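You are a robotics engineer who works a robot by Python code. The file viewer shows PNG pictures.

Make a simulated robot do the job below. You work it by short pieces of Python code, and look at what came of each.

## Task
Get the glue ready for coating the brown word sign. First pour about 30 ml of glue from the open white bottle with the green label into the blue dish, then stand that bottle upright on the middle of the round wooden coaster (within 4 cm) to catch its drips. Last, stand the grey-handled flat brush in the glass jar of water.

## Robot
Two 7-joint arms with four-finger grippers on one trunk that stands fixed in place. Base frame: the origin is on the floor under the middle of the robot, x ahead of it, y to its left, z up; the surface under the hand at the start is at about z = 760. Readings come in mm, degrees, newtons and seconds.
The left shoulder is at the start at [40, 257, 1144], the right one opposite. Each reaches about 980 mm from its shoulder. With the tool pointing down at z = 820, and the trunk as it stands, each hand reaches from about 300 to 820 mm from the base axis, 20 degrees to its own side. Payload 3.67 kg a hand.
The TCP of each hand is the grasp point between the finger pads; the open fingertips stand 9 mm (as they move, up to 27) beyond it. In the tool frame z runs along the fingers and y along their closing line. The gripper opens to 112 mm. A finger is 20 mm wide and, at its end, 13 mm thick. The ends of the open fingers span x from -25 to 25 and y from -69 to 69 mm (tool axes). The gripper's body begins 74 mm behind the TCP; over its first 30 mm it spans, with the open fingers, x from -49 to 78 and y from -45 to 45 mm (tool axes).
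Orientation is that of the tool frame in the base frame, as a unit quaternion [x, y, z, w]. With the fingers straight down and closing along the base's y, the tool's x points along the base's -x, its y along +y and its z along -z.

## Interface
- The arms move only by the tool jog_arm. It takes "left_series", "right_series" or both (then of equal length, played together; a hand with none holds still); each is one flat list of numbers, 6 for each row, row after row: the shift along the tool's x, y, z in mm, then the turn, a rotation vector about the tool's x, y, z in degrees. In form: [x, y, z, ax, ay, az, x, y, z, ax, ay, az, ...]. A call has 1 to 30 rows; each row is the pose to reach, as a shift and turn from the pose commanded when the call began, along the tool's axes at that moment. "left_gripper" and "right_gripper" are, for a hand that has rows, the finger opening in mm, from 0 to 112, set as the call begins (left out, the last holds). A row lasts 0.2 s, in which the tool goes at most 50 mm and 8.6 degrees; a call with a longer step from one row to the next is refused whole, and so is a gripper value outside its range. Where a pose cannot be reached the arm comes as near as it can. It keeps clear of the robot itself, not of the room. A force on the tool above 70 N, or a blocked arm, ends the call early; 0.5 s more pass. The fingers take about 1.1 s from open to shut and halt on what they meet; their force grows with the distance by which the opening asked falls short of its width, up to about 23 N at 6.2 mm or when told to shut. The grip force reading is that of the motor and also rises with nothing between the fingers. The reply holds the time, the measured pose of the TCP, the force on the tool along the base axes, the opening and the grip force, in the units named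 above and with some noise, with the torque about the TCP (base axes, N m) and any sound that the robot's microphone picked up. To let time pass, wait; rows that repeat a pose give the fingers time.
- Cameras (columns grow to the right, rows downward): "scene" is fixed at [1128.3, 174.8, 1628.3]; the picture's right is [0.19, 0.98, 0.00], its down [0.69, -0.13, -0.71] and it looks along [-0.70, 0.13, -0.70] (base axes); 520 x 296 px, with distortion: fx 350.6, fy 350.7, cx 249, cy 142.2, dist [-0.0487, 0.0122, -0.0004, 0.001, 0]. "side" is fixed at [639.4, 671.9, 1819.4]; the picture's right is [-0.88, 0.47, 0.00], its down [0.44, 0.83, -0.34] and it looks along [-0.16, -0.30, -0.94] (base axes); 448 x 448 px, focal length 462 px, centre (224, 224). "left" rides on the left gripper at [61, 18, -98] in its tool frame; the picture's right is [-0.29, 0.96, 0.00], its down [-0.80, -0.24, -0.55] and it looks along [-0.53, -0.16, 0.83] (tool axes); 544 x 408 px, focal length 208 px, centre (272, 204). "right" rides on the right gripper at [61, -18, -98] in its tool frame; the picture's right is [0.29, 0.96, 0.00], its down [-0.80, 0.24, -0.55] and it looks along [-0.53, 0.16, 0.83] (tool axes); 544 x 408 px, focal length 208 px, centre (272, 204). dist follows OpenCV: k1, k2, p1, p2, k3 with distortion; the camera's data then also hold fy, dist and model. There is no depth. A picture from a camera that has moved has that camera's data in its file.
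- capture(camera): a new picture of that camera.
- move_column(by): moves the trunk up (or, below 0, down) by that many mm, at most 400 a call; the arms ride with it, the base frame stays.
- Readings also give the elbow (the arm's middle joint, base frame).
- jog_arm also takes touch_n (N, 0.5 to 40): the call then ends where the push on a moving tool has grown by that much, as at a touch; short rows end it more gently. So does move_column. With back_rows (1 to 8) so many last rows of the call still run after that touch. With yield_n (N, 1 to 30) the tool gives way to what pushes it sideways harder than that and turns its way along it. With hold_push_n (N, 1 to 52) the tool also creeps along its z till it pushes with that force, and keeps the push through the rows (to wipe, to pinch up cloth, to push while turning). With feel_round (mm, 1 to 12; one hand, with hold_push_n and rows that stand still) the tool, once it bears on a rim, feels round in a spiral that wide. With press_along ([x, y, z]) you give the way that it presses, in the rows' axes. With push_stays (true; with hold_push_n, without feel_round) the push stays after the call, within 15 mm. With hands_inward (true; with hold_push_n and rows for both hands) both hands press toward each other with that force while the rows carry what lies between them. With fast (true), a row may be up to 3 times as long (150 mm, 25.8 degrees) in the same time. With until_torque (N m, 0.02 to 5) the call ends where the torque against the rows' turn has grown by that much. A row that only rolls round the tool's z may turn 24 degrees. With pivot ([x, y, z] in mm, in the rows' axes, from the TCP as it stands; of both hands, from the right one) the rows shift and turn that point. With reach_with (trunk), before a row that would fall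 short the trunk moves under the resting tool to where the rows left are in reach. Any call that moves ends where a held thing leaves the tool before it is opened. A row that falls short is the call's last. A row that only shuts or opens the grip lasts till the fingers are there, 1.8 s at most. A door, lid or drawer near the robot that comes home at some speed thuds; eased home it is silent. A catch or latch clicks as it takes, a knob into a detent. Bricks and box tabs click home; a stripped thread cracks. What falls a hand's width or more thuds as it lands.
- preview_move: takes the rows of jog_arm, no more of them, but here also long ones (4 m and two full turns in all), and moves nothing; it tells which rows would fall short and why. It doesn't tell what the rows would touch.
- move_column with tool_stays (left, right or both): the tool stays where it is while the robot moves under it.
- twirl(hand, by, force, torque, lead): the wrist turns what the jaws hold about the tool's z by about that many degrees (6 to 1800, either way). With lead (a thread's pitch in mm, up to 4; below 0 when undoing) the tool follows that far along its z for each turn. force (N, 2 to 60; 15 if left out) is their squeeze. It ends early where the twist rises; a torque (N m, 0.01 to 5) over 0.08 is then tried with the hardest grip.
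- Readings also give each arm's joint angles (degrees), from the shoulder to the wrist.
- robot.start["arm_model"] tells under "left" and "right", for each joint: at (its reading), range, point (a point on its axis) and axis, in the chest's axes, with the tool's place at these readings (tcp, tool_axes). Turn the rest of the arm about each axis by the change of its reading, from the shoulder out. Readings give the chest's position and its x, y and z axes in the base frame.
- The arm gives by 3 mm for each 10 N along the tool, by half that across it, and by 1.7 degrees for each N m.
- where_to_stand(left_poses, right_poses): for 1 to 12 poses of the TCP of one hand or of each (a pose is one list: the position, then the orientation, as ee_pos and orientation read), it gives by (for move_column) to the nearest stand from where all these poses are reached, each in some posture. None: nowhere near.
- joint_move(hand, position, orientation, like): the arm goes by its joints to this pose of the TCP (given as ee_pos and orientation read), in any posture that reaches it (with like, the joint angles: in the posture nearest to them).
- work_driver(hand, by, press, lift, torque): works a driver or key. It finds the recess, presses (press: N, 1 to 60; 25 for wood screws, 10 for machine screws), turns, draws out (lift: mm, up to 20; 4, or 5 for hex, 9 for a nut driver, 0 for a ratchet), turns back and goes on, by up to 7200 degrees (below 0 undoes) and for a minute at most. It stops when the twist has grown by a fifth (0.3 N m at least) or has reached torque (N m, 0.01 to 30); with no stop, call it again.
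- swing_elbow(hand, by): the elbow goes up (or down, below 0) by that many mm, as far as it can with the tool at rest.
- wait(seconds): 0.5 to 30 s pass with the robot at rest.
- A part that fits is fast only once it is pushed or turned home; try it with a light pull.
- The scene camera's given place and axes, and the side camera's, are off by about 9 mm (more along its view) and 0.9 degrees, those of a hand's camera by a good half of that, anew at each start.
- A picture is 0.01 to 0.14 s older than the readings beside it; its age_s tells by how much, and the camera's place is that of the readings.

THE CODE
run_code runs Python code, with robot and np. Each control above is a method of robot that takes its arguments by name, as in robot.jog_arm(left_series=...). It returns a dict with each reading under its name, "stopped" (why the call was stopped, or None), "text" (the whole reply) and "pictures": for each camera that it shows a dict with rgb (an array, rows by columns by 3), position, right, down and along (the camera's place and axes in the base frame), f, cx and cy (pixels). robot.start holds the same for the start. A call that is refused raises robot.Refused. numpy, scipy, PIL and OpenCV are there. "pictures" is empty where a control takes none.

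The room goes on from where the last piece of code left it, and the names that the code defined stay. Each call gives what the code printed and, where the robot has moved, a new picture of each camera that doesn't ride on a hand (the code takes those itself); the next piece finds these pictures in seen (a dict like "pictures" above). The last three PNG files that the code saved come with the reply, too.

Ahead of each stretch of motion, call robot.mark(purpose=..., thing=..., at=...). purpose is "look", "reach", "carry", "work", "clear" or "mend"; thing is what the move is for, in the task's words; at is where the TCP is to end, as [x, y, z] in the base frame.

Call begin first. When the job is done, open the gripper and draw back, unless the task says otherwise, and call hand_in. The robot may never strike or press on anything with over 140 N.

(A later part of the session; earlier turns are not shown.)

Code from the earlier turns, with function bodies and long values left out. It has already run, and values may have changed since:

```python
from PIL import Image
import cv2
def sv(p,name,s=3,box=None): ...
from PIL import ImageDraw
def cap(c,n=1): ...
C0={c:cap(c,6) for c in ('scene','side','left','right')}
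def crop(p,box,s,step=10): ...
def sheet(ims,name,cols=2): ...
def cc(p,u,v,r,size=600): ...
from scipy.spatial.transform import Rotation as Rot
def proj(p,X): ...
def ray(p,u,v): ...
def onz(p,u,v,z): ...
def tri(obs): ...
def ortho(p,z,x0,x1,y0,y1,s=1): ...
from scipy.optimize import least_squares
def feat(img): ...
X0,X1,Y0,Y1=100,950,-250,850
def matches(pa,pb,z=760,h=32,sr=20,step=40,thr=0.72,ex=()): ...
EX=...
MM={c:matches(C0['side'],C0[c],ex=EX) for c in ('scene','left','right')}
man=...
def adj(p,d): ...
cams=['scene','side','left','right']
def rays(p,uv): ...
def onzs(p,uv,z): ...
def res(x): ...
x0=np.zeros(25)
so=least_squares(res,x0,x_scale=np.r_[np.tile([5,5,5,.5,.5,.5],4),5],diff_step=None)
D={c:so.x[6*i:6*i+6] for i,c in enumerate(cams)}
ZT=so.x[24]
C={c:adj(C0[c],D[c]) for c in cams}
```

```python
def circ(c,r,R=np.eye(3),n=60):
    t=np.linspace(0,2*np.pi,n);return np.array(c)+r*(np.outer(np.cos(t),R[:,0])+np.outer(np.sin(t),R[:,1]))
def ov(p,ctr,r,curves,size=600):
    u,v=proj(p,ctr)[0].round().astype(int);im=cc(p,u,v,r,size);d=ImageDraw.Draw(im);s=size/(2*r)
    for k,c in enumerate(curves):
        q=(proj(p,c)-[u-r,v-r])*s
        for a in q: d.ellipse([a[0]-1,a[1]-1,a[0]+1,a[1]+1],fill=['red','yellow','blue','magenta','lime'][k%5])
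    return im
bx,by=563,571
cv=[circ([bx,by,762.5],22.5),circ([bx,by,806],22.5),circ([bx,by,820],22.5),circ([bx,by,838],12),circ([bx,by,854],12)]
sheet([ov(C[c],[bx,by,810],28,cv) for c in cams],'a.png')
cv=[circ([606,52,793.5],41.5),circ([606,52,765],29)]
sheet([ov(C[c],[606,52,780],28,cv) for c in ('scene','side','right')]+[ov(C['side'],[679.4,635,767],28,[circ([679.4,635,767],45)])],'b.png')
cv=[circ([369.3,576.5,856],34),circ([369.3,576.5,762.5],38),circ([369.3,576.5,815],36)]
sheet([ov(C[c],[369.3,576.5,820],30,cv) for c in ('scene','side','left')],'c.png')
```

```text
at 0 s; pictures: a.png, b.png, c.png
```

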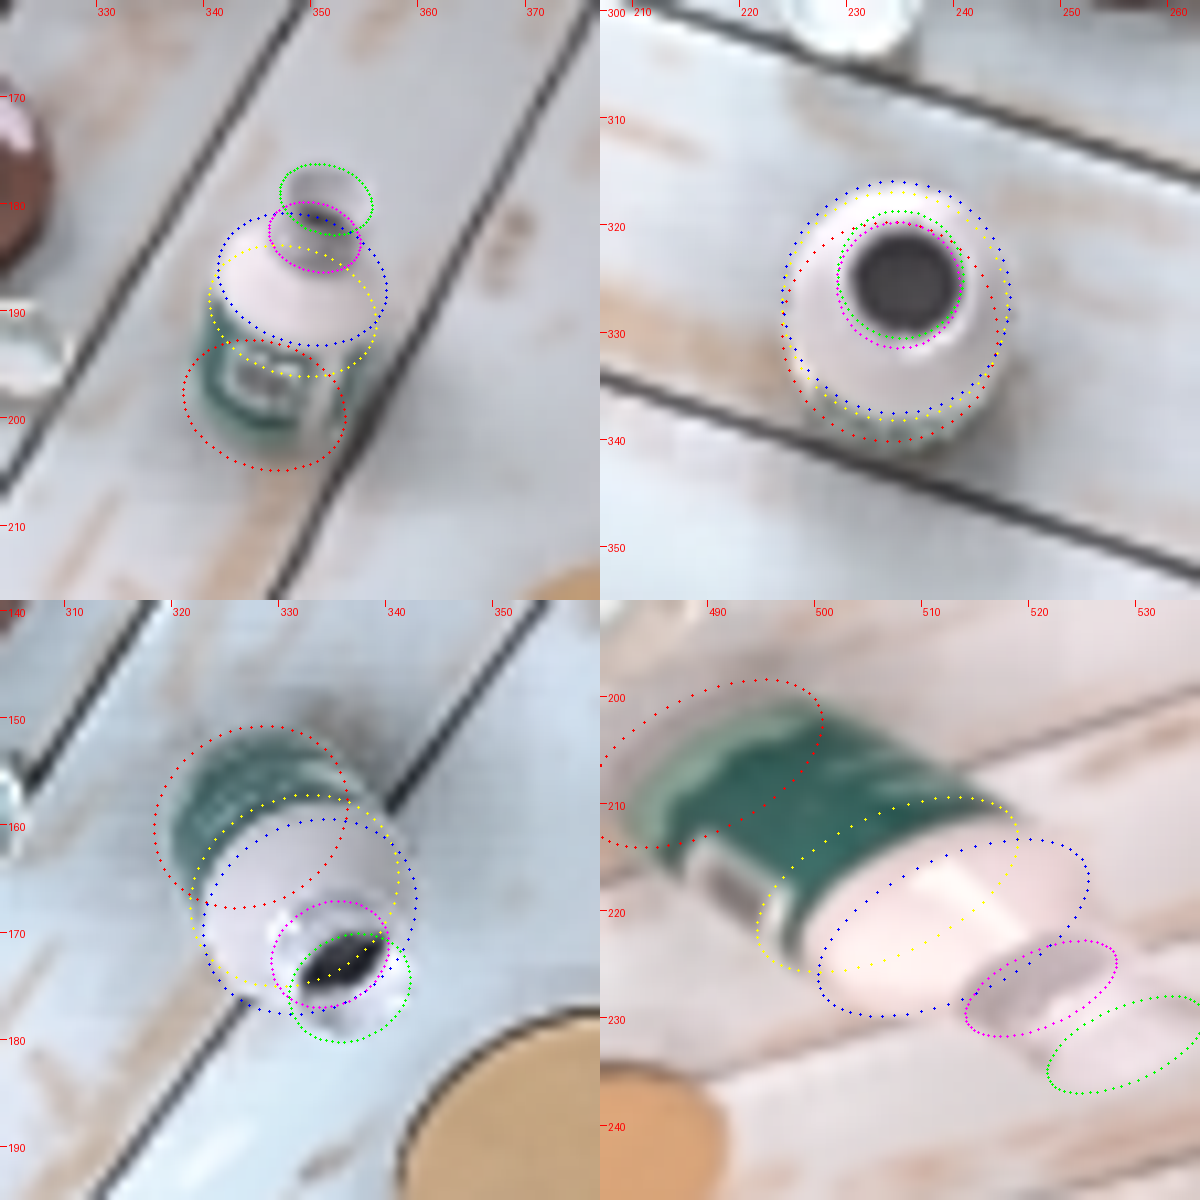

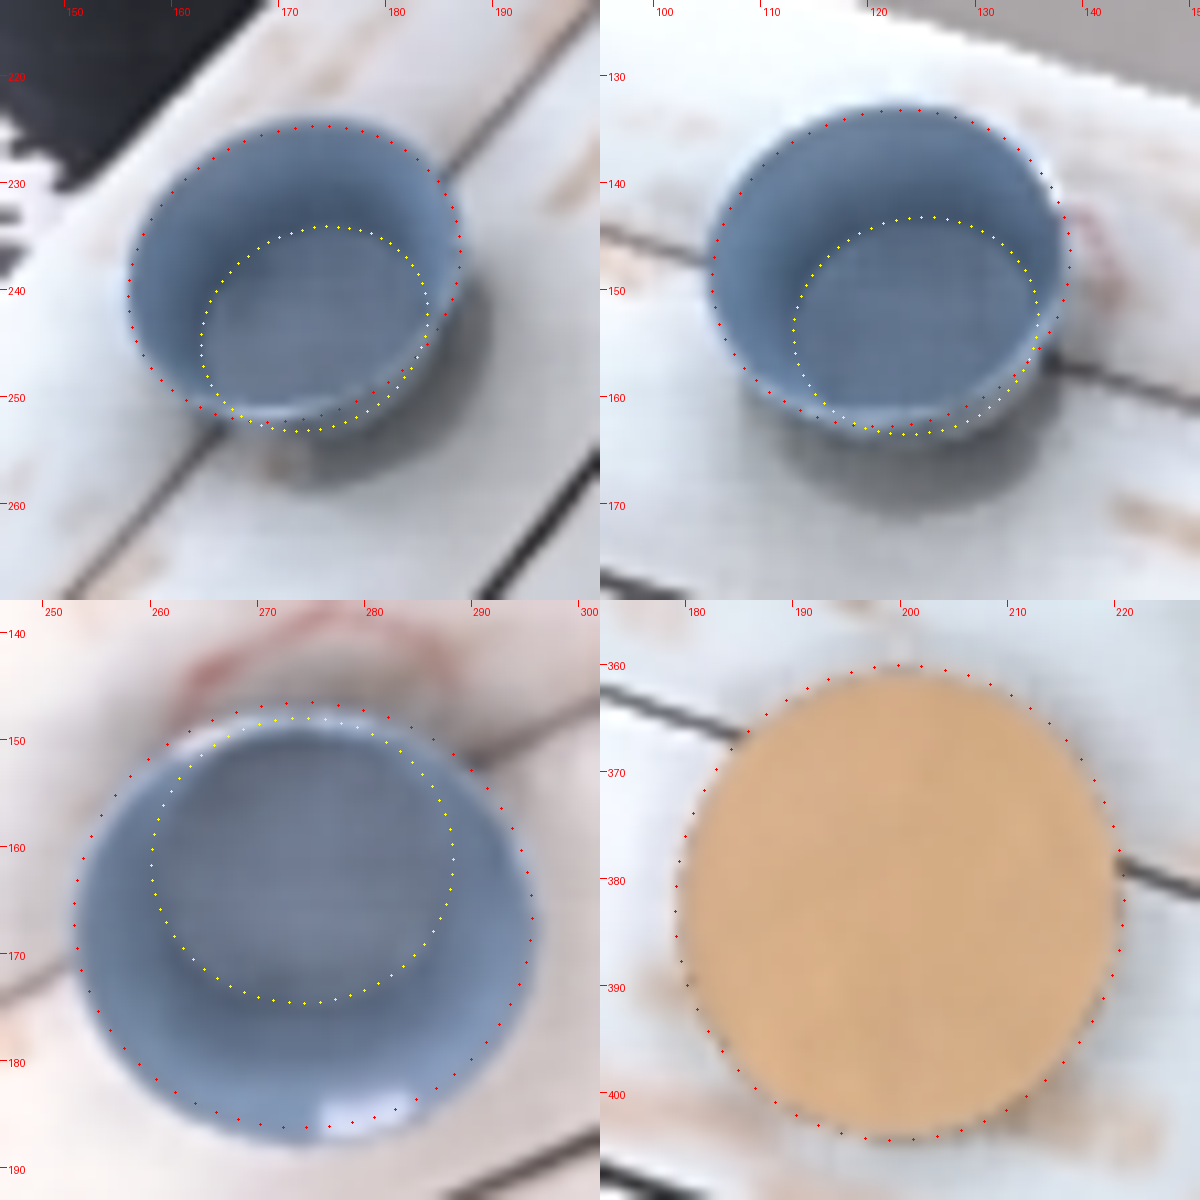

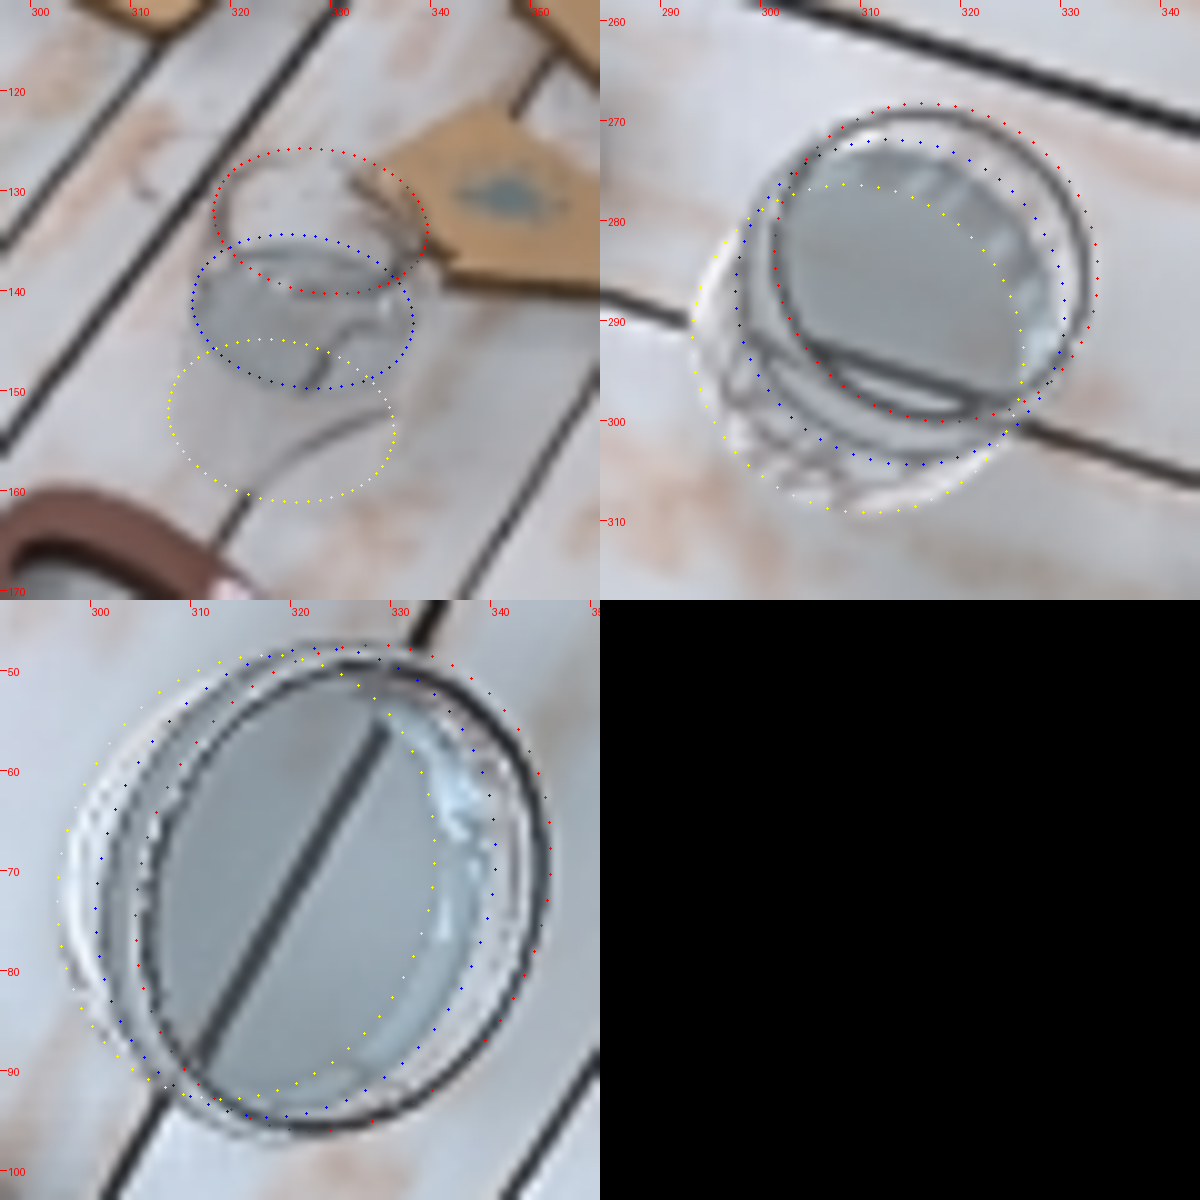

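```python
AM=robot.start['arm_model'];S=robot.start
CH=np.array(S['chest position']);CA=np.array(S['chest axes']).T
def fk(h,q,full=False):
    m=AM[h];R=np.eye(3);t=np.zeros(3);pts=[];ax=[]
    for i in range(7):
        a=np.array(m['axis'][i]);a=a/np.linalg.norm(a);p=np.array(m['point'][i])
        pts.append(CH+CA@(R@p+t));ax.append(CA@R@a)
        Ri=Rot.from_rotvec(a*np.radians(q[i]-m['at'][i])).as_matrix()
        t=R@(p-Ri@p)+t;R=R@Ri
    P_=CH+CA@(R@np.array(m['tcp'])+t);R_=CA@R@np.array(m['tool_axes']).T
    return (P_,R_,np.array(pts),np.array(ax)) if full else (P_,R_)
def ik(h,p,R,q0,it=40,cen=0.0):
    q=np.array(q0,float);rg=np.array(AM[h]['range']);mid=rg.mean(1);hw=(rg[:,1]-rg[:,0])/2
    for k in range(it):
        P_,R_,pts,ax=fk(h,q,True)
        e=np.r_[(p-P_)/300,Rot.from_matrix(R@R_.T).as_rotvec()]
        J=np.vstack([np.cross(ax,P_-pts).T/300,ax.T])
        Ji=J.T@np.linalg.inv(J@J.T+1e-3*np.eye(6))
        dq=Ji@e
        if cen and k<it-6: dq+=(np.eye(7)-Ji@J)@(-cen*((q-mid)/hw)**5)
        elif np.linalg.norm(e)<1e-4: break
        dq=np.degrees(dq);dq*=min(1,15/max(1e-9,np.abs(dq).max()))
        q=np.clip(q+dq,rg[:,0],rg[:,1])
    P_,R_=fk(h,q)
    return q,np.linalg.norm(p-P_)+np.degrees(Rot.from_matrix(R@R_.T).magnitude())
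def ori(head,pitch,roll=0):
    h,p=np.radians([head,pitch])
    z=np.array([np.cos(h)*np.cos(p),np.sin(h)*np.cos(p),-np.sin(p)])
    x=np.array([np.cos(h)*np.sin(p),np.sin(h)*np.sin(p),np.cos(p)])
    return np.stack([x,np.cross(z,x),z],1)@Rot.from_euler('z',roll,degrees=True).as_matrix()
rng=np.random.default_rng(0)
def sols(h,p,R,n=14):
    rg=np.array(AM[h]['range']);out=[]
    for i in range(n):
        q,e=ik(h,np.array(p,float),R,rng.uniform(rg[:,0]*.8,rg[:,1]*.8),70,0.5)
        if e<1 and all(np.abs(q-o).max()>25 for o in out): out.append(q)
    for q in out: print('   ',q.round(),'elbow',fk(h,q,True)[2][3].round())
    return out
print(fk('left',S['left_joint angles']))
for nm,p,R in [('grasp',[563,571,803],ori(40,30)),('overdish',[590,100,850],ori(-20,30)),('pourR',[600,100,830],ori(-20,30,115)),('pourL',[600,0,830],ori(-20,30,-115)),('coaster',[679,635,808],ori(35,30)),('brush',[415,274,790],ori(138,90)),('jar90',[369,576,905],ori(90,25)),('jar45',[369,576,905],ori(45,25)),('jar0',[369,576,905],ori(0,25))]:
    print(nm,R[:,0].round(2));sols('left',p,R)
for nm,p,R in [('brush',[415,274,790],ori(138,90)),('jar90',[369,576,905],ori(80,25))]:
    print('right',nm);sols('right',p,R)
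```

```text
(array([ 388.75001859,  477.31842916, 1176.64671399]), array([[-1.00002677e+00, -5.23699785e-04,  2.39655231e-03],
       [-5.51911477e-04,  1.00000739e+00,  1.03026834e-03],
       [-2.29891278e-03,  1.02546620e-03, -1.00003481e+00]]))
grasp [0.38 0.32 0.87]
    [ -2.  76. -24. 111.   2. -62. -85.] elbow [  67.  595. 1046.]
    [ 36.  83. -66. 111.   5. -62. -76.] elbow [  93.  603. 1093.]
    [-51. 118.   6. 111.  11. -58. -46.] elbow [ 190.  567. 1222.]
overdish [ 0.47 -0.17  0.87]
    [ -5. -16.  -7. 122.   4. -61. 157.] elbow [ 41. 158. 805.]
    [  57.   54.  -83.  122.    7.  -51. -107.] elbow [ 238.  523. 1020.]
pourR [-0.51 -0.78 -0.37]
    [  8.  26. -29. 119.   8. -54.  88.] elbow [113. 398. 828.]
pourL [ 0.11  0.92 -0.37]
    [ 42.  34. -70. 113.   1. -59.  -3.] elbow [256. 431. 924.]
    [ 19.  21. -45. 113.  -3. -59. -28.] elbow [174. 364. 834.]
coaster [0.41 0.29 0.87]
    [ 82. -16. 112.  86. -12. -34.  91.] elbow [ 382.  188. 1085.]
    [-63. 129.  12.  86.  15. -37. -44.] elbow [ 255.  528. 1218.]
    [ 37.  70. -54.  86.  11. -46. -97.] elbow [ 143.  578. 1038.]
brush [-0.74  0.67  0.  ]
    [ 58.  71. -76. 127.  72. -82.  13.] elbow [ 164.  580. 1074.]
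    [-50. 129.  23. 127.  92. -50.  18.] elbow [ 236.  523. 1269.]
jar90 [0.   0.42 0.91]
    [ -2.  -6.  21. 130. 119.  86.  48.] elbow [ 57. 233. 791.]
    [-30. 127.  -6. 130.  54. -96. -26.] elbow [ 173.  541. 1307.]
    [ -29.  122.   -5.  130. -128.   99.  152.] elbow [ 160.  555. 1290.]
jar45 [0.3  0.3  0.91]
jar0 [0.42 0.   0.91]
    [-16.   2.  63. 131.  65. -76. 138.] elbow [-42. 297. 802.]
    [ -30.   10.   59.  131. -108.   63.  -36.] elbow [-116.  343.  839.]
    [ 25. 132. -81. 131. -85. -33.   1.] elbow [ -45.  540. 1336.]
    [  81.  136. -110.  131.  -34.    4.  -71.] elbow [-192.  522. 1167.]
    [ 125.   17.  123.  131.  126.   93. -156.] elbow [ 318.  386. 1318.]
    [137.  24. 123. 131. -61. -83.  18.] elbow [ 264.  426. 1358.]
right brush
    [ 79. -18. -99.  67. -97.  81. -52.] elbow [ 359. -117. 1078.]
    [ 72. -17. -92.  67.  73. -87. 127.] elbow [ 351. -120. 1044.]
right jar90
at 0 s; pictures: none, as the robot has not moved
```

```python
last=robot.start
def pose(r=None,h='left'):
    r=r or last;return np.array(r[h+'_ee_pos'],float),Rot.from_quat(r[h+'_orientation']).as_matrix()
cmd=pose()
def rows_of(ps,base=None):
    p0,R0=base or cmd;o=[]
    for p,R in ps: o+=list(R0.T@(np.array(p)-p0))+list(Rot.from_matrix(R0.T@R).as_rotvec(degrees=True))
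    return [float(round(v,3)) for v in o]
def sample(f,vmm=40,vdeg=7.5,ramp=3,nmin=2):
    s=np.linspace(0,1,301);ps=[f(t) for t in s]
    d=[max(np.linalg.norm(a[0]-b[0])/vmm,np.degrees(Rot.from_matrix(a[1].T@b[1]).magnitude())/vdeg,1e-9) for a,b in zip(ps,ps[1:])]
    c=np.r_[0,np.cumsum(d)];n=nmin
    while True:
        w=np.array([min(1,(i+1)/(ramp+1),(n-i)/(ramp+1)) for i in range(n)])
        if w.sum()>=c[-1]: break
        n+=1
    return [f(t) for t in np.interp(np.cumsum(w)/w.sum()*c[-1],c,s)]
def slerp(Ra,Rb,t): return Ra@Rot.from_rotvec(Rot.from_matrix(Ra.T@Rb).as_rotvec()*t).as_matrix()
def line(p,R=None,a=None):
    p0,R0=a or cmd;p=np.array(p,float);R=R0 if R is None else R
    return lambda t:(p0+(p-p0)*t,slerp(R0,R,t))
def bez(pts,t):
    pts=np.array(pts,float)
    while len(pts)>1: pts=pts[:-1]*(1-t)+pts[1:]*t
    return pts[0]
def ss(t,a=0,b=1):
    t=np.clip((t-a)/(b-a),0,1);return t*t*(3-2*t)
def rep(r):
    p,R=pose(r)
    print('t',r['t'],'stop',r['stopped'],'pos',p.round(1),'err',(p-cmd[0]).round(1),Rot.from_matrix(R@cmd[1].T).as_rotvec(degrees=True).round(1),'F',r['left_force'],'T',r['left_ft_torque'],'w',r['left_gripper_width'],r['left_grip_force'],'q',r['left_joint angles'])
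def go(ps,grip=None,quiet=False,**kw):
    global cmd,last
    for i in range(0,len(ps),30):
        ch=ps[i:i+30];a=dict(left_series=rows_of(ch),**kw)
        if grip is not None and i==0: a['left_gripper']=grip
        last=robot.jog_arm(**a);cmd=(np.array(ch[-1][0],float),ch[-1][1])
        if not quiet: rep(last)
        if last['stopped']:
            print(last['text']);cmd=pose();break
    return last
def prev(ps,k=1):
    ps=ps[::-1][::k][::-1];print(len(ps),robot.preview_move(left_series=rows_of(ps))['text'])
def track(ps,q,k=3,cen=0.02):
    for i,(p,R) in enumerate(ps):
        q,e=ik('left',p,R,q,14,cen)
        if i%k==0 or i==len(ps)-1 or e>1:
            pts=fk('left',q,True)[2];print(i,np.round(p),q.round(),round(e,1),'el',pts[3].round(),'wr',pts[5].round())
    return q
Rg=ori(45,30);BOT=np.array([563.5,571.3,762.5])
pg=BOT+[0,0,40.5]-6*Rg[:,2]
ppre=pg-70*Rg[:,2]+[0,0,15]
p0,R0=cmd
f=lambda t:(bez([p0,p0+[60,0,-90],ppre+[-30,-30,90],ppre],t),slerp(R0,Rg,min(1,t/0.92)))
path1=sample(f,40,8,2);q=track(path1,S['left_joint angles'])
print([round(R[2,2],2) for p,R in path1])
prev(path1)
rest=[(pg,Rg),(pg+[0,0,70],Rg),(np.array([600,300,880]),ori(10,30)),(np.array([615,30,860]),ori(-25,30)),(np.array([615,10,850]),ori(-25,30,-60)),(np.array([615,-5,845]),ori(-25,30,-125))]
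prev(path1[::2]+[path1[-1]]+rest)
```

```text
0 [ 395.  479. 1169.] [  19.  110.    5.  110.  116. -106.   19.] 0.0 el [  32.  586. 1272.] wr [ 398.  473. 1391.]
3 [ 418.  480. 1130.] [   7.  117.    8.  113.  111. -100.    3.] 0.0 el [  53.  569. 1308.] wr [ 428.  434. 1347.]
6 [ 440.  483. 1082.] [ -2. 122.   9. 117. 100. -94. -11.] 0.0 el [  80.  554. 1330.] wr [ 444.  393. 1284.]
9 [ 460.  488. 1032.] [-10. 125.   8. 122.  87. -86. -21.] 0.0 el [ 108.  543. 1340.] wr [ 443.  362. 1213.]
12 [478. 496. 980.] [-17. 127.   5. 127.  70. -80. -29.] 0.0 el [ 136.  535. 1339.] wr [ 427.  347. 1137.]
15 [493. 505. 930.] [-25. 128.   0. 129.  49. -74. -35.] 0.0 el [ 161.  533. 1327.] wr [ 403.  353. 1063.]
18 [508. 516. 884.] [-32. 128.  -5. 129.  26. -68. -41.] 0.0 el [ 180.  537. 1307.] wr [377. 378. 996.]
20 [517. 525. 856.] [-38. 125.  -3. 125.  21. -68. -42.] 0.0 el [ 189.  546. 1281.] wr [381. 389. 967.]
[np.float64(-1.0), np.float64(-1.0), np.float64(-0.99), np.float64(-0.98), np.float64(-0.96), np.float64(-0.94), np.float64(-0.91), np.float64(-0.88), np.float64(-0.85), np.float64(-0.82), np.float64(-0.78), np.float64(-0.74), np.float64(-0.71), np.float64(-0.67), np.float64(-0.63), np.float64(-0.6), np.float64(-0.57), np.float64(-0.54), np.float64(-0.51), np.float64(-0.5), np.float64(-0.5)]
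21 every row is in reach
18 left hand would fall short: row 16, 17, 18 (row 16: joint 1, 2 at its end (1 is at the shoulder); short by 226.0 mm and 273.0 degrees; another posture of the arm reaches the last pose; with reach_with the robot looks for a place from which the rows are in reach)
at 0 s; pictures: scene, side
```

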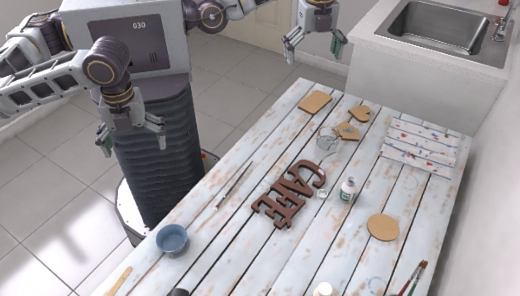

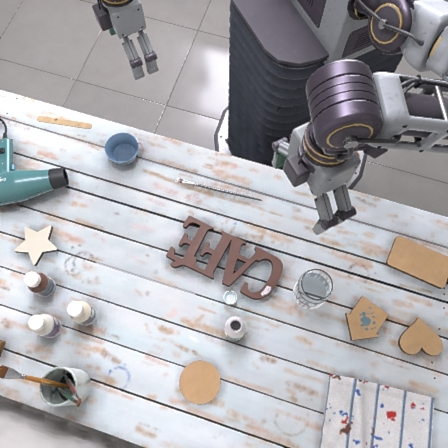

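```python
ppre=pg-70*Rg[:,2]+[0,0,30]
qs=np.array(S['left_joint angles'])
for seed in ([20,65,-45,120,0,-62,-95],[5,60,-25,120,0,-62,-100],[30,75,-60,120,5,-62,-85]):
    qg,e=ik('left',ppre,Rg,seed,60)
    print(qg.round(),e)
    for t in np.linspace(0,1,9):
        p,R,pts,_=fk('left',qs+(qg-qs)*t,True);print('  ',p.round(),R[:,2].round(2),pts[3].round(),pts[5].round())
qg,e=ik('left',ppre,Rg,[20,65,-45,120,0,-62,-95],60)
allp=[];a=(ppre,Rg)
for b in rest: allp+=sample(line(*b,a=a),ramp=0);a=b
track(allp,qg,4,0.0)
```

```text
[ 12.  88. -36. 126.  11. -77. -76.] 0.000362402843924204
   [ 389.  477. 1177.] [ 0.  0. -1.] [  29.  590. 1260.] [ 388.  477. 1398.]
   [ 415.  511. 1124.] [ 0.03  0.15 -0.99] [  38.  596. 1243.] [ 409.  479. 1343.]
   [ 436.  541. 1075.] [ 0.06  0.29 -0.96] [  46.  600. 1226.] [ 423.  477. 1287.]
   [ 454.  564. 1031.] [ 0.1   0.42 -0.9 ] [  53.  604. 1208.] [ 431.  471. 1231.]
   [470. 579. 992.] [ 0.17  0.53 -0.83] [  59.  606. 1190.] [ 432.  461. 1175.]
   [484. 584. 957.] [ 0.25  0.62 -0.75] [  64.  608. 1172.] [ 428.  447. 1122.]
   [498. 576. 925.] [ 0.36  0.66 -0.66] [  68.  609. 1153.] [ 418.  431. 1071.]
   [509. 557. 897.] [ 0.48  0.66 -0.58] [  71.  609. 1134.] [ 402.  411. 1024.]
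   [517. 525. 871.] [ 0.61  0.61 -0.5 ] [  73.  608. 1116.] [381. 389. 982.]
[-15.  80.  -7. 126.   8. -78. -83.] 0.011940350384430974
   [ 389.  477. 1177.] [ 0.  0. -1.] [  29.  590. 1260.] [ 388.  477. 1398.]
   [ 420.  505. 1123.] [ 0.04  0.14 -0.99] [  45.  597. 1240.] [ 412.  473. 1342.]
   [ 446.  528. 1074.] [ 0.08  0.28 -0.96] [  57.  602. 1218.] [ 429.  467. 1286.]
   [ 468.  547. 1028.] [ 0.14  0.4  -0.91] [  66.  605. 1195.] [ 438.  458. 1229.]
   [485. 559. 987.] [ 0.21  0.5  -0.84] [  72.  608. 1171.] [ 439.  448. 1173.]
   [499. 563. 951.] [ 0.3   0.58 -0.76] [  73.  609. 1146.] [ 434.  435. 1120.]
   [509. 559. 920.] [ 0.4   0.62 -0.68] [  71.  608. 1121.] [ 422.  421. 1070.]
   [516. 546. 893.] [ 0.5   0.63 -0.59] [  65.  606. 1097.] [ 404.  406. 1023.]
   [517. 525. 871.] [ 0.61  0.61 -0.5 ] [  55.  603. 1075.] [381. 389. 982.]
[ 30.  88. -55. 126.  11. -77. -76.] 0.003909317462407957
   [ 389.  477. 1177.] [ 0.  0. -1.] [  29.  590. 1260.] [ 388.  477. 1398.]
   [ 412.  515. 1124.] [ 0.03  0.14 -0.99] [  34.  596. 1242.] [ 406.  484. 1343.]
   [ 431.  548. 1074.] [ 0.06  0.28 -0.96] [  40.  601. 1225.] [ 418.  485. 1286.]
   [ 447.  573. 1030.] [ 0.09  0.42 -0.9 ] [  45.  604. 1207.] [ 426.  480. 1230.]
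   [462. 588. 990.] [ 0.15  0.53 -0.83] [  51.  607. 1189.] [ 427.  470. 1174.]
   [477. 592. 955.] [ 0.24  0.62 -0.75] [  57.  609. 1172.] [ 424.  456. 1121.]
   [492. 583. 923.] [ 0.35  0.66 -0.66] [  63.  609. 1154.] [ 415.  437. 1070.]
   [506. 561. 896.] [ 0.48  0.66 -0.58] [  69.  609. 1137.] [ 401.  414. 1024.]
   [517. 525. 871.] [ 0.61  0.61 -0.5 ] [  75.  608. 1121.] [381. 389. 982.]
0 [531. 539. 849.] [ 11.  84. -37. 122.   8. -74. -78.] 0.0 el [  77.  605. 1095.] wr [396. 403. 960.]
4 [560. 568. 876.] [ 14.  84. -34. 117.  13. -71. -83.] 0.0 el [  80.  605. 1098.] wr [424. 432. 987.]
8 [583. 415. 878.] [ 18.  73. -37. 125.   7. -69. -96.] 0.0 el [ 103.  588. 1037.] wr [409. 334. 989.]
12 [602. 261. 877.] [  25.   59.  -44.  126.    5.  -65. -112.] 0.0 el [147. 546. 971.] wr [411. 245. 988.]
16 [611. 107. 866.] [  33.   45.  -54.  120.    7.  -58. -126.] 0.0 el [202. 486. 928.] wr [425. 157. 977.]
20 [615.  26. 858.] [  33.   35.  -54.  115.   10.  -55. -123.] 0.0 el [223. 436. 900.] wr [441. 107. 969.]
24 [615.  17. 853.] [  26.   28.  -47.  114.    9.  -56. -105.] 0.0 el [201. 402. 864.] wr [441.  98. 964.]
28 [615.   8. 849.] [ 19.  20. -39. 113.   6. -57. -88.] 0.0 el [173. 358. 832.] wr [441.  89. 960.]
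32 [615.   2. 847.] [ 12.  10. -32. 112.   4. -58. -71.] 0.0 el [140. 301. 807.] wr [441.  83. 958.]
36 [615.  -5. 845.] [  6.  -2. -25. 112.   1. -58. -54.] 0.0 el [109. 234. 798.] wr [441.  76. 956.]
at 0 s; pictures: none, as the robot has not moved
```

```python
robot.mark(purpose='reach',thing='open white glue bottle with the green label',at=[float(v) for v in pg.round()])
last=robot.joint_move(hand='left',position=[float(v) for v in ppre],orientation=[float(v) for v in Rot.from_matrix(Rg).as_quat()],like=[28,84,-53,126,9,-77,-80])
cmd=(ppre,Rg);rep(last);print(last['text'])
def capc(c,n=4): return adj(cap(c,n),D[c])
L1r=cap('left',5);L1=adj(L1r,D['left']);sv(L1,'a.png',2.5)
bx,by=BOT[:2]
cv=[circ([bx,by,762.5],21.5),circ([bx,by,808],21.5),circ([bx,by,822],21.5),circ([bx,by,838],12),circ([bx,by,853.5],12)]
ov(L1,[bx,by,815],80,cv,1000).save('b.png')
```

```text
t 4.5 stop None pos [517.4 525.7 868.2] err [ 0.4  0.9 -2.8] [ 0.1 -0.1 -0.2] F [-0.5, -0.3, 1.2] T [-0.04, -0.04, -0.01] w 112.0 0.1 q [18.4, 88.6, -43.6, 126.8, 10.2, -76.6, -75.3]
t: 4.5
left_ee_pos: [517.4, 525.7, 868.2]
left_orientation: [0.8, 0.33, 0.463, -0.191]
left_force: [-0.5, -0.3, 1.2]
left_ft_torque: [-0.04, -0.04, -0.01]
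left_gripper_width: 112.0
left_grip_force: 0.1
left_joint angles: [18.4, 88.6, -43.6, 126.8, 10.2, -76.6, -75.3]
left_elbow: [71.9, 608.1, 1120.1]
right_ee_pos: [507.1, 16.9, 1067.3]
right_orientation: [0.0, 1.0, -0.001, -0.001]
right_force: [0.7, 0.0, -0.4]
right_ft_torque: [-0.02, 0.01, 0.02]
right_gripper_width: 111.6
right_grip_force: 0.0
right_joint angles: [90.7, 19.1, -70.8, 94.9, -87.7, 109.3, -103.8]
right_elbow: [380.2, -341.6, 1159.1]
trunk travel left (down, up): [-264.0, 250.0]
chest position: [5.5, 2.7, 1142.3]
chest axes: [[1.0, 0.0, -0.0041], [0.0, 1.0, -0.0019], [0.0041, 0.0019, 1.0]]
at 5 s; pictures: scene, side, a.png, b.png
```

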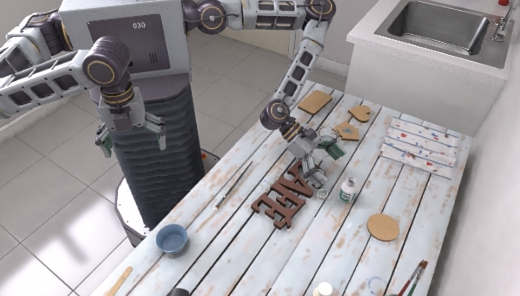

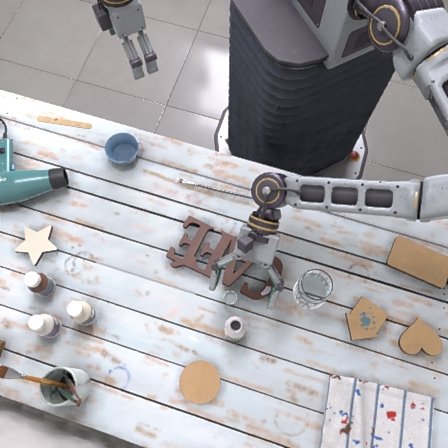

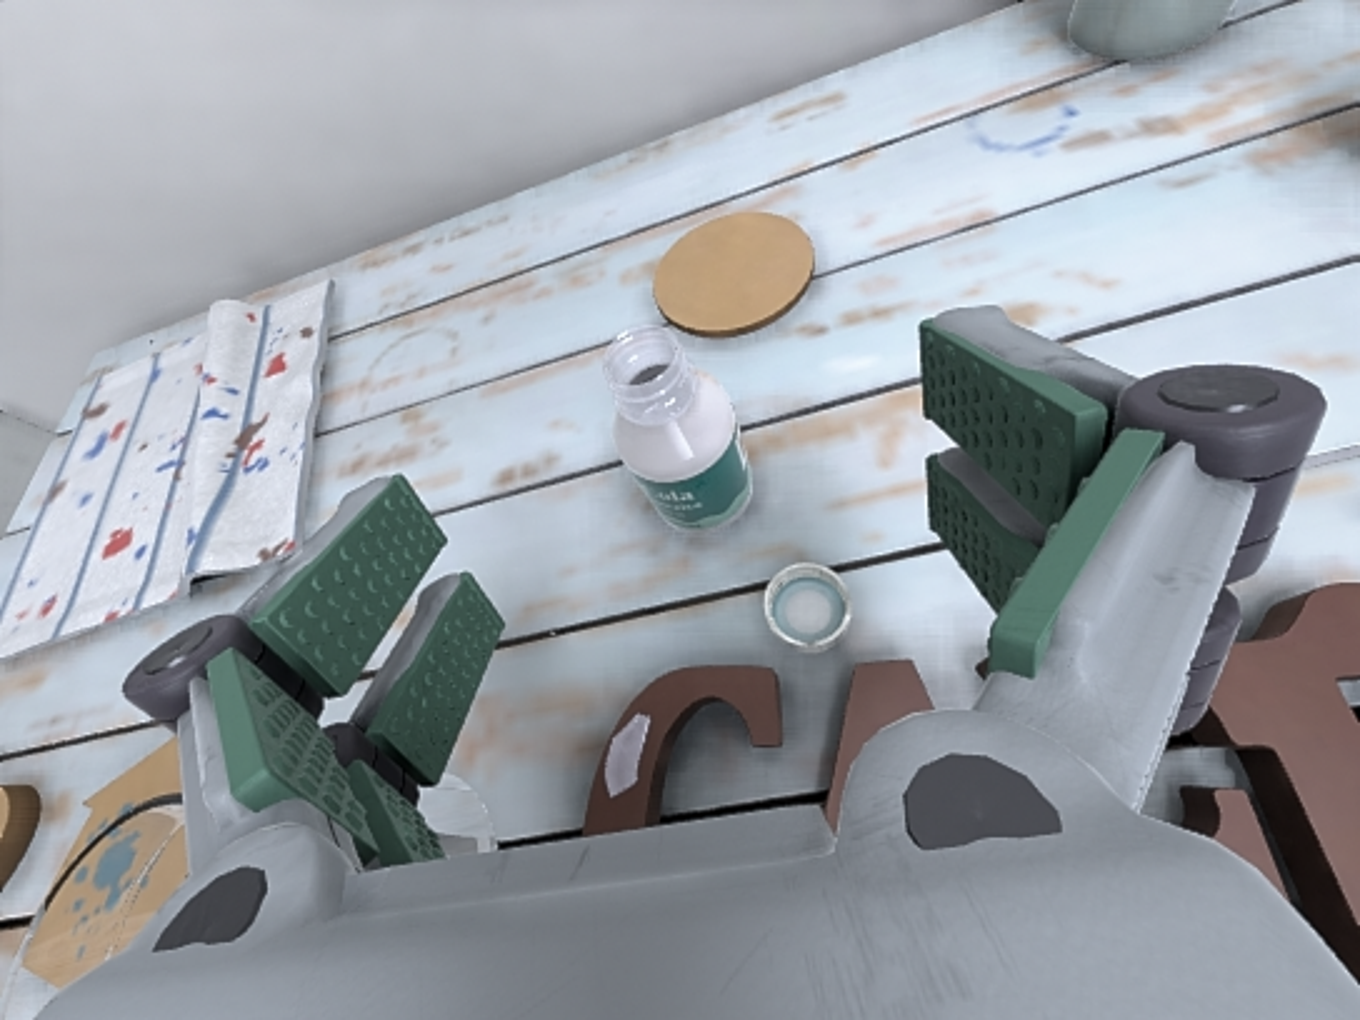

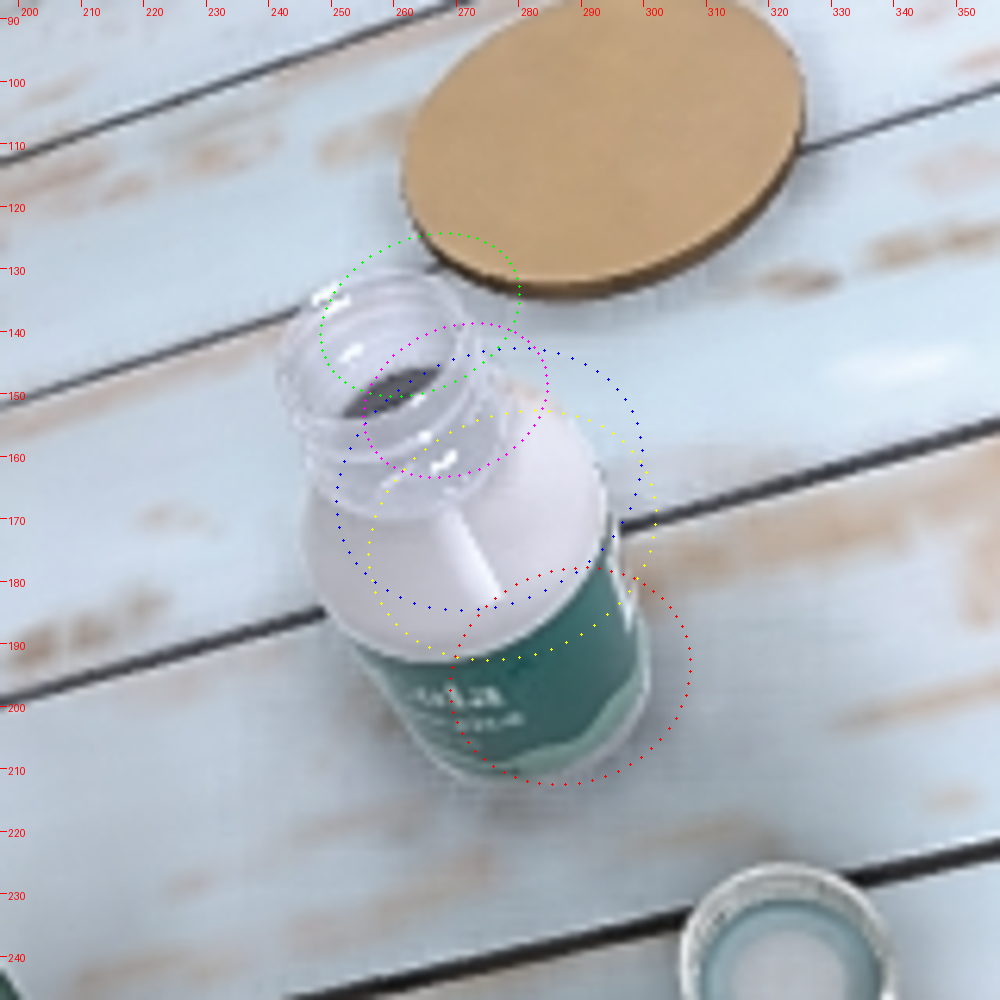

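```python
fing_uv=np.array([(400,475),(447,541),(470,573),(504,625),(921,323),(924,417),(928,457),(930,528)])/2.5
p1,R1=pose()
def fingpts(a=0,b=0,c=0): return np.array([[x,s*(56+b),9+c] for s in(-1,1) for x in (25-a,5+a,-5-a,-25+a)])
print((proj(L1r,p1+fingpts()@R1.T)-fing_uv).round(1).T);print((proj(L1,p1+fingpts()@R1.T)-fing_uv).round(1).T)
views=[dict(cam='left',raw=L1r,m=matches(C['side'],L1,z=762,ex=EX+[(620,640,60)],step=25,h=28),man={'mouth':(256.8,141.7),'sticker':(251,301.5)})]
print(len(views[0]['m']))
def res2(x):
    C={c:adj(C0[c],x[6*i:6*i+6]) for i,c in enumerate(cams)};z=x[24];r=[]
    for i,c in enumerate(cams):
        s=1 if i<2 else .55
        r+=list(x[6*i:6*i+6]/(s*np.array([5,5,8,.52,.52,.52])))
    r.append((z-760)/6);r+=list(x[25:28]/[.7,.7,1])
    rob=lambda e:list(np.sign(e)*np.sqrt(2*np.log1p(e*e/2)))
    V=[adj(adj(v['raw'],x[6*cams.index(v['cam']):][:6]),x[28+6*k:34+6*k]) for k,v in enumerate(views)]
    for k in range(len(views)): r+=list(x[28+6*k:34+6*k]/[.5,.5,.5,.1,.1,.1])
    for p,m in [(C[c],m) for c,m in MM.items()]+[(p,v['m']) for p,v in zip(V,views)]:
        if not m: continue
        a=np.array([v[0] for v in m.values()]);b=np.array([v[1] for v in m.values()])
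        r+=rob((onzs(C['side'],a,z)-onzs(p,b,z))[:,:2].ravel())
    global PT;PT={}
    for k,o in man.items():
        ob=[(C[c],*uv) for c,uv in o.items()]+[(p,*v['man'][k]) for p,v in zip(V,views) if k in v['man']]
        X,_=tri(ob);PT[k]=X
        for p,u,v in ob: r+=list((proj(p,X)[0]-[u,v])/0.6)
    r+=list((proj(adj(L1r,x[12:18]),p1+fingpts(*x[25:28])@R1.T)-fing_uv).ravel()/0.8)
    return np.array(r)
def solve():
    global so,D,ZT,C
    x0=np.zeros(28+6*len(views));x0[:25]=so.x[:25]
    so=least_squares(res2,x0);res2(so.x)
    print(so.x[:24].reshape(4,6).round(2),so.x[24:].round(2),np.sqrt(np.mean(so.fun**2)),so.fun[-16:].round(1))
    D={c:so.x[6*i:6*i+6] for i,c in enumerate(cams)};ZT=so.x[24];C={c:adj(C0[c],D[c]) for c in cams}
    for k in PT: print(k,PT[k].round(1))
solve()
L1=adj(L1r,D['left']);bx,by,bz=PT['mouth']
cv=[circ([bx,by,ZT],21.5),circ([bx,by,ZT+46],21.5),circ([bx,by,ZT+59],21.5),circ([bx,by,bz-16],12),circ([bx,by,bz],11.5)]
ov(L1,[bx,by,815],60,cv,1000).save('b.png')
```

```text
[[ 5.9  4.9  3.5  3.9 -3.4 -2.7 -3.5 -2.8]
 [-7.3 -6.7 -7.5 -7.  -4.9 -5.7 -5.8 -6.3]]
[[-2.5 -1.4 -1.9 -0.1  6.2  6.4  5.4  5.6]
 [-2.9 -0.6 -0.8  0.7 -6.5 -3.7 -2.5 -0.9]]
70
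[[ 0.33 -9.7  -8.49 -0.23 -0.27  1.17]
 [-1.99  0.42 -7.17 -0.11 -0.   -0.59]
 [ 1.21 -3.6   3.85  0.17 -0.18  0.1 ]
 [-2.05  2.42 -7.   -0.42 -0.03 -0.59]] [ 7.6046e+02  1.5000e-01  5.6000e-01 -1.6000e-01  1.9000e-01  1.5000e-01
 -5.0000e-01  3.0000e-02 -0.0000e+00  0.0000e+00] 0.7944904408689845 [ 0.4 -0.2 -0.   0.4 -0.9 -0.1  0.2  0.3 -0.5  0.   0.3 -0.5 -0.6  0.4
  0.1 -0.1]
btail [353.8 327.7 765.1]
bbrown [510.5 186.6 764.7]
sticker [456.6 532.1 777.1]
mouth [562.2 575.9 852.4]
dishrim [605.8  50.  791.9]
dishbot [606.6  50.5 761.5]
coaster [679.7 639.9 765.1]
jar [366.2 580.2 855.3]
at 5 s; pictures: b.png
```

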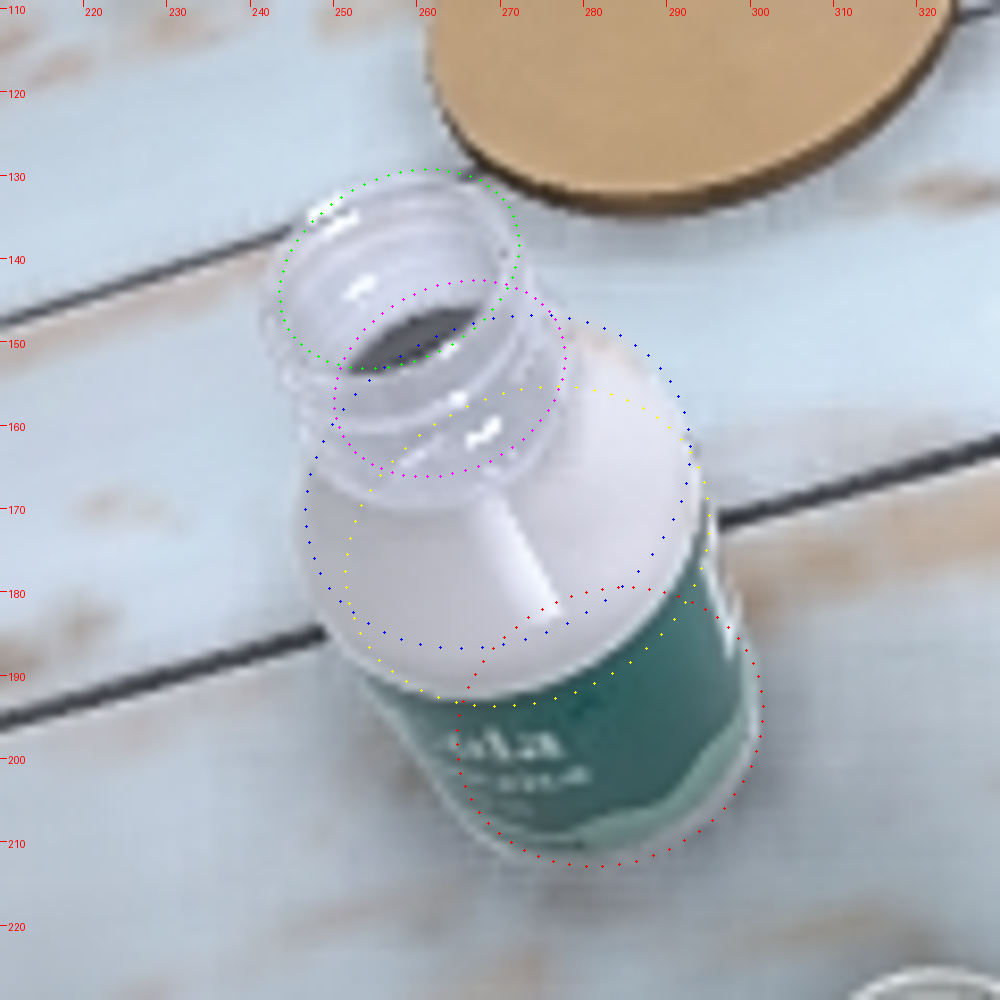

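```python
BOT=np.array([561.6,575.6,760.5])
pg=BOT+[0,0,39]-6*Rg[:,2]
cmd=(pose()[0],Rg);p0=cmd[0]
robot.mark(purpose='reach',thing='open white glue bottle with the green label',at=[float(v) for v in pg.round()])
go(sample(lambda t:(bez([p0,pg-35*Rg[:,2]+[0,0,3],pg],t),Rg),20,ramp=2),grip=70)
L2=capc('left');sv(L2,'a.png',2.5)
bx,by=BOT[:2];bz=851.5
cv=[circ([bx,by,ZT],21.5),circ([bx,by,ZT+48],21.5),circ([bx,by,ZT+57],21.5),circ([bx,by,bz-19],12),circ([bx,by,bz],11.5)]
ov(L2,[bx,by,820],110,cv,1000).save('b.png')
print(robot.capture(camera='left')['text'])
```

```text
t 7.0 stop None pos [558.  570.7 805.2] err [ 0.1 -1.2  2.7] [-0.2  0.1 -0.1] F [0.4, 0.1, -0.1] T [0.02, -0.04, -0.03] w 69.7 0.1 q [17.6, 80.4, -45.0, 112.4, 4.9, -68.2, -77.6]
taken
at 7 s; pictures: scene, side, a.png, b.png
```

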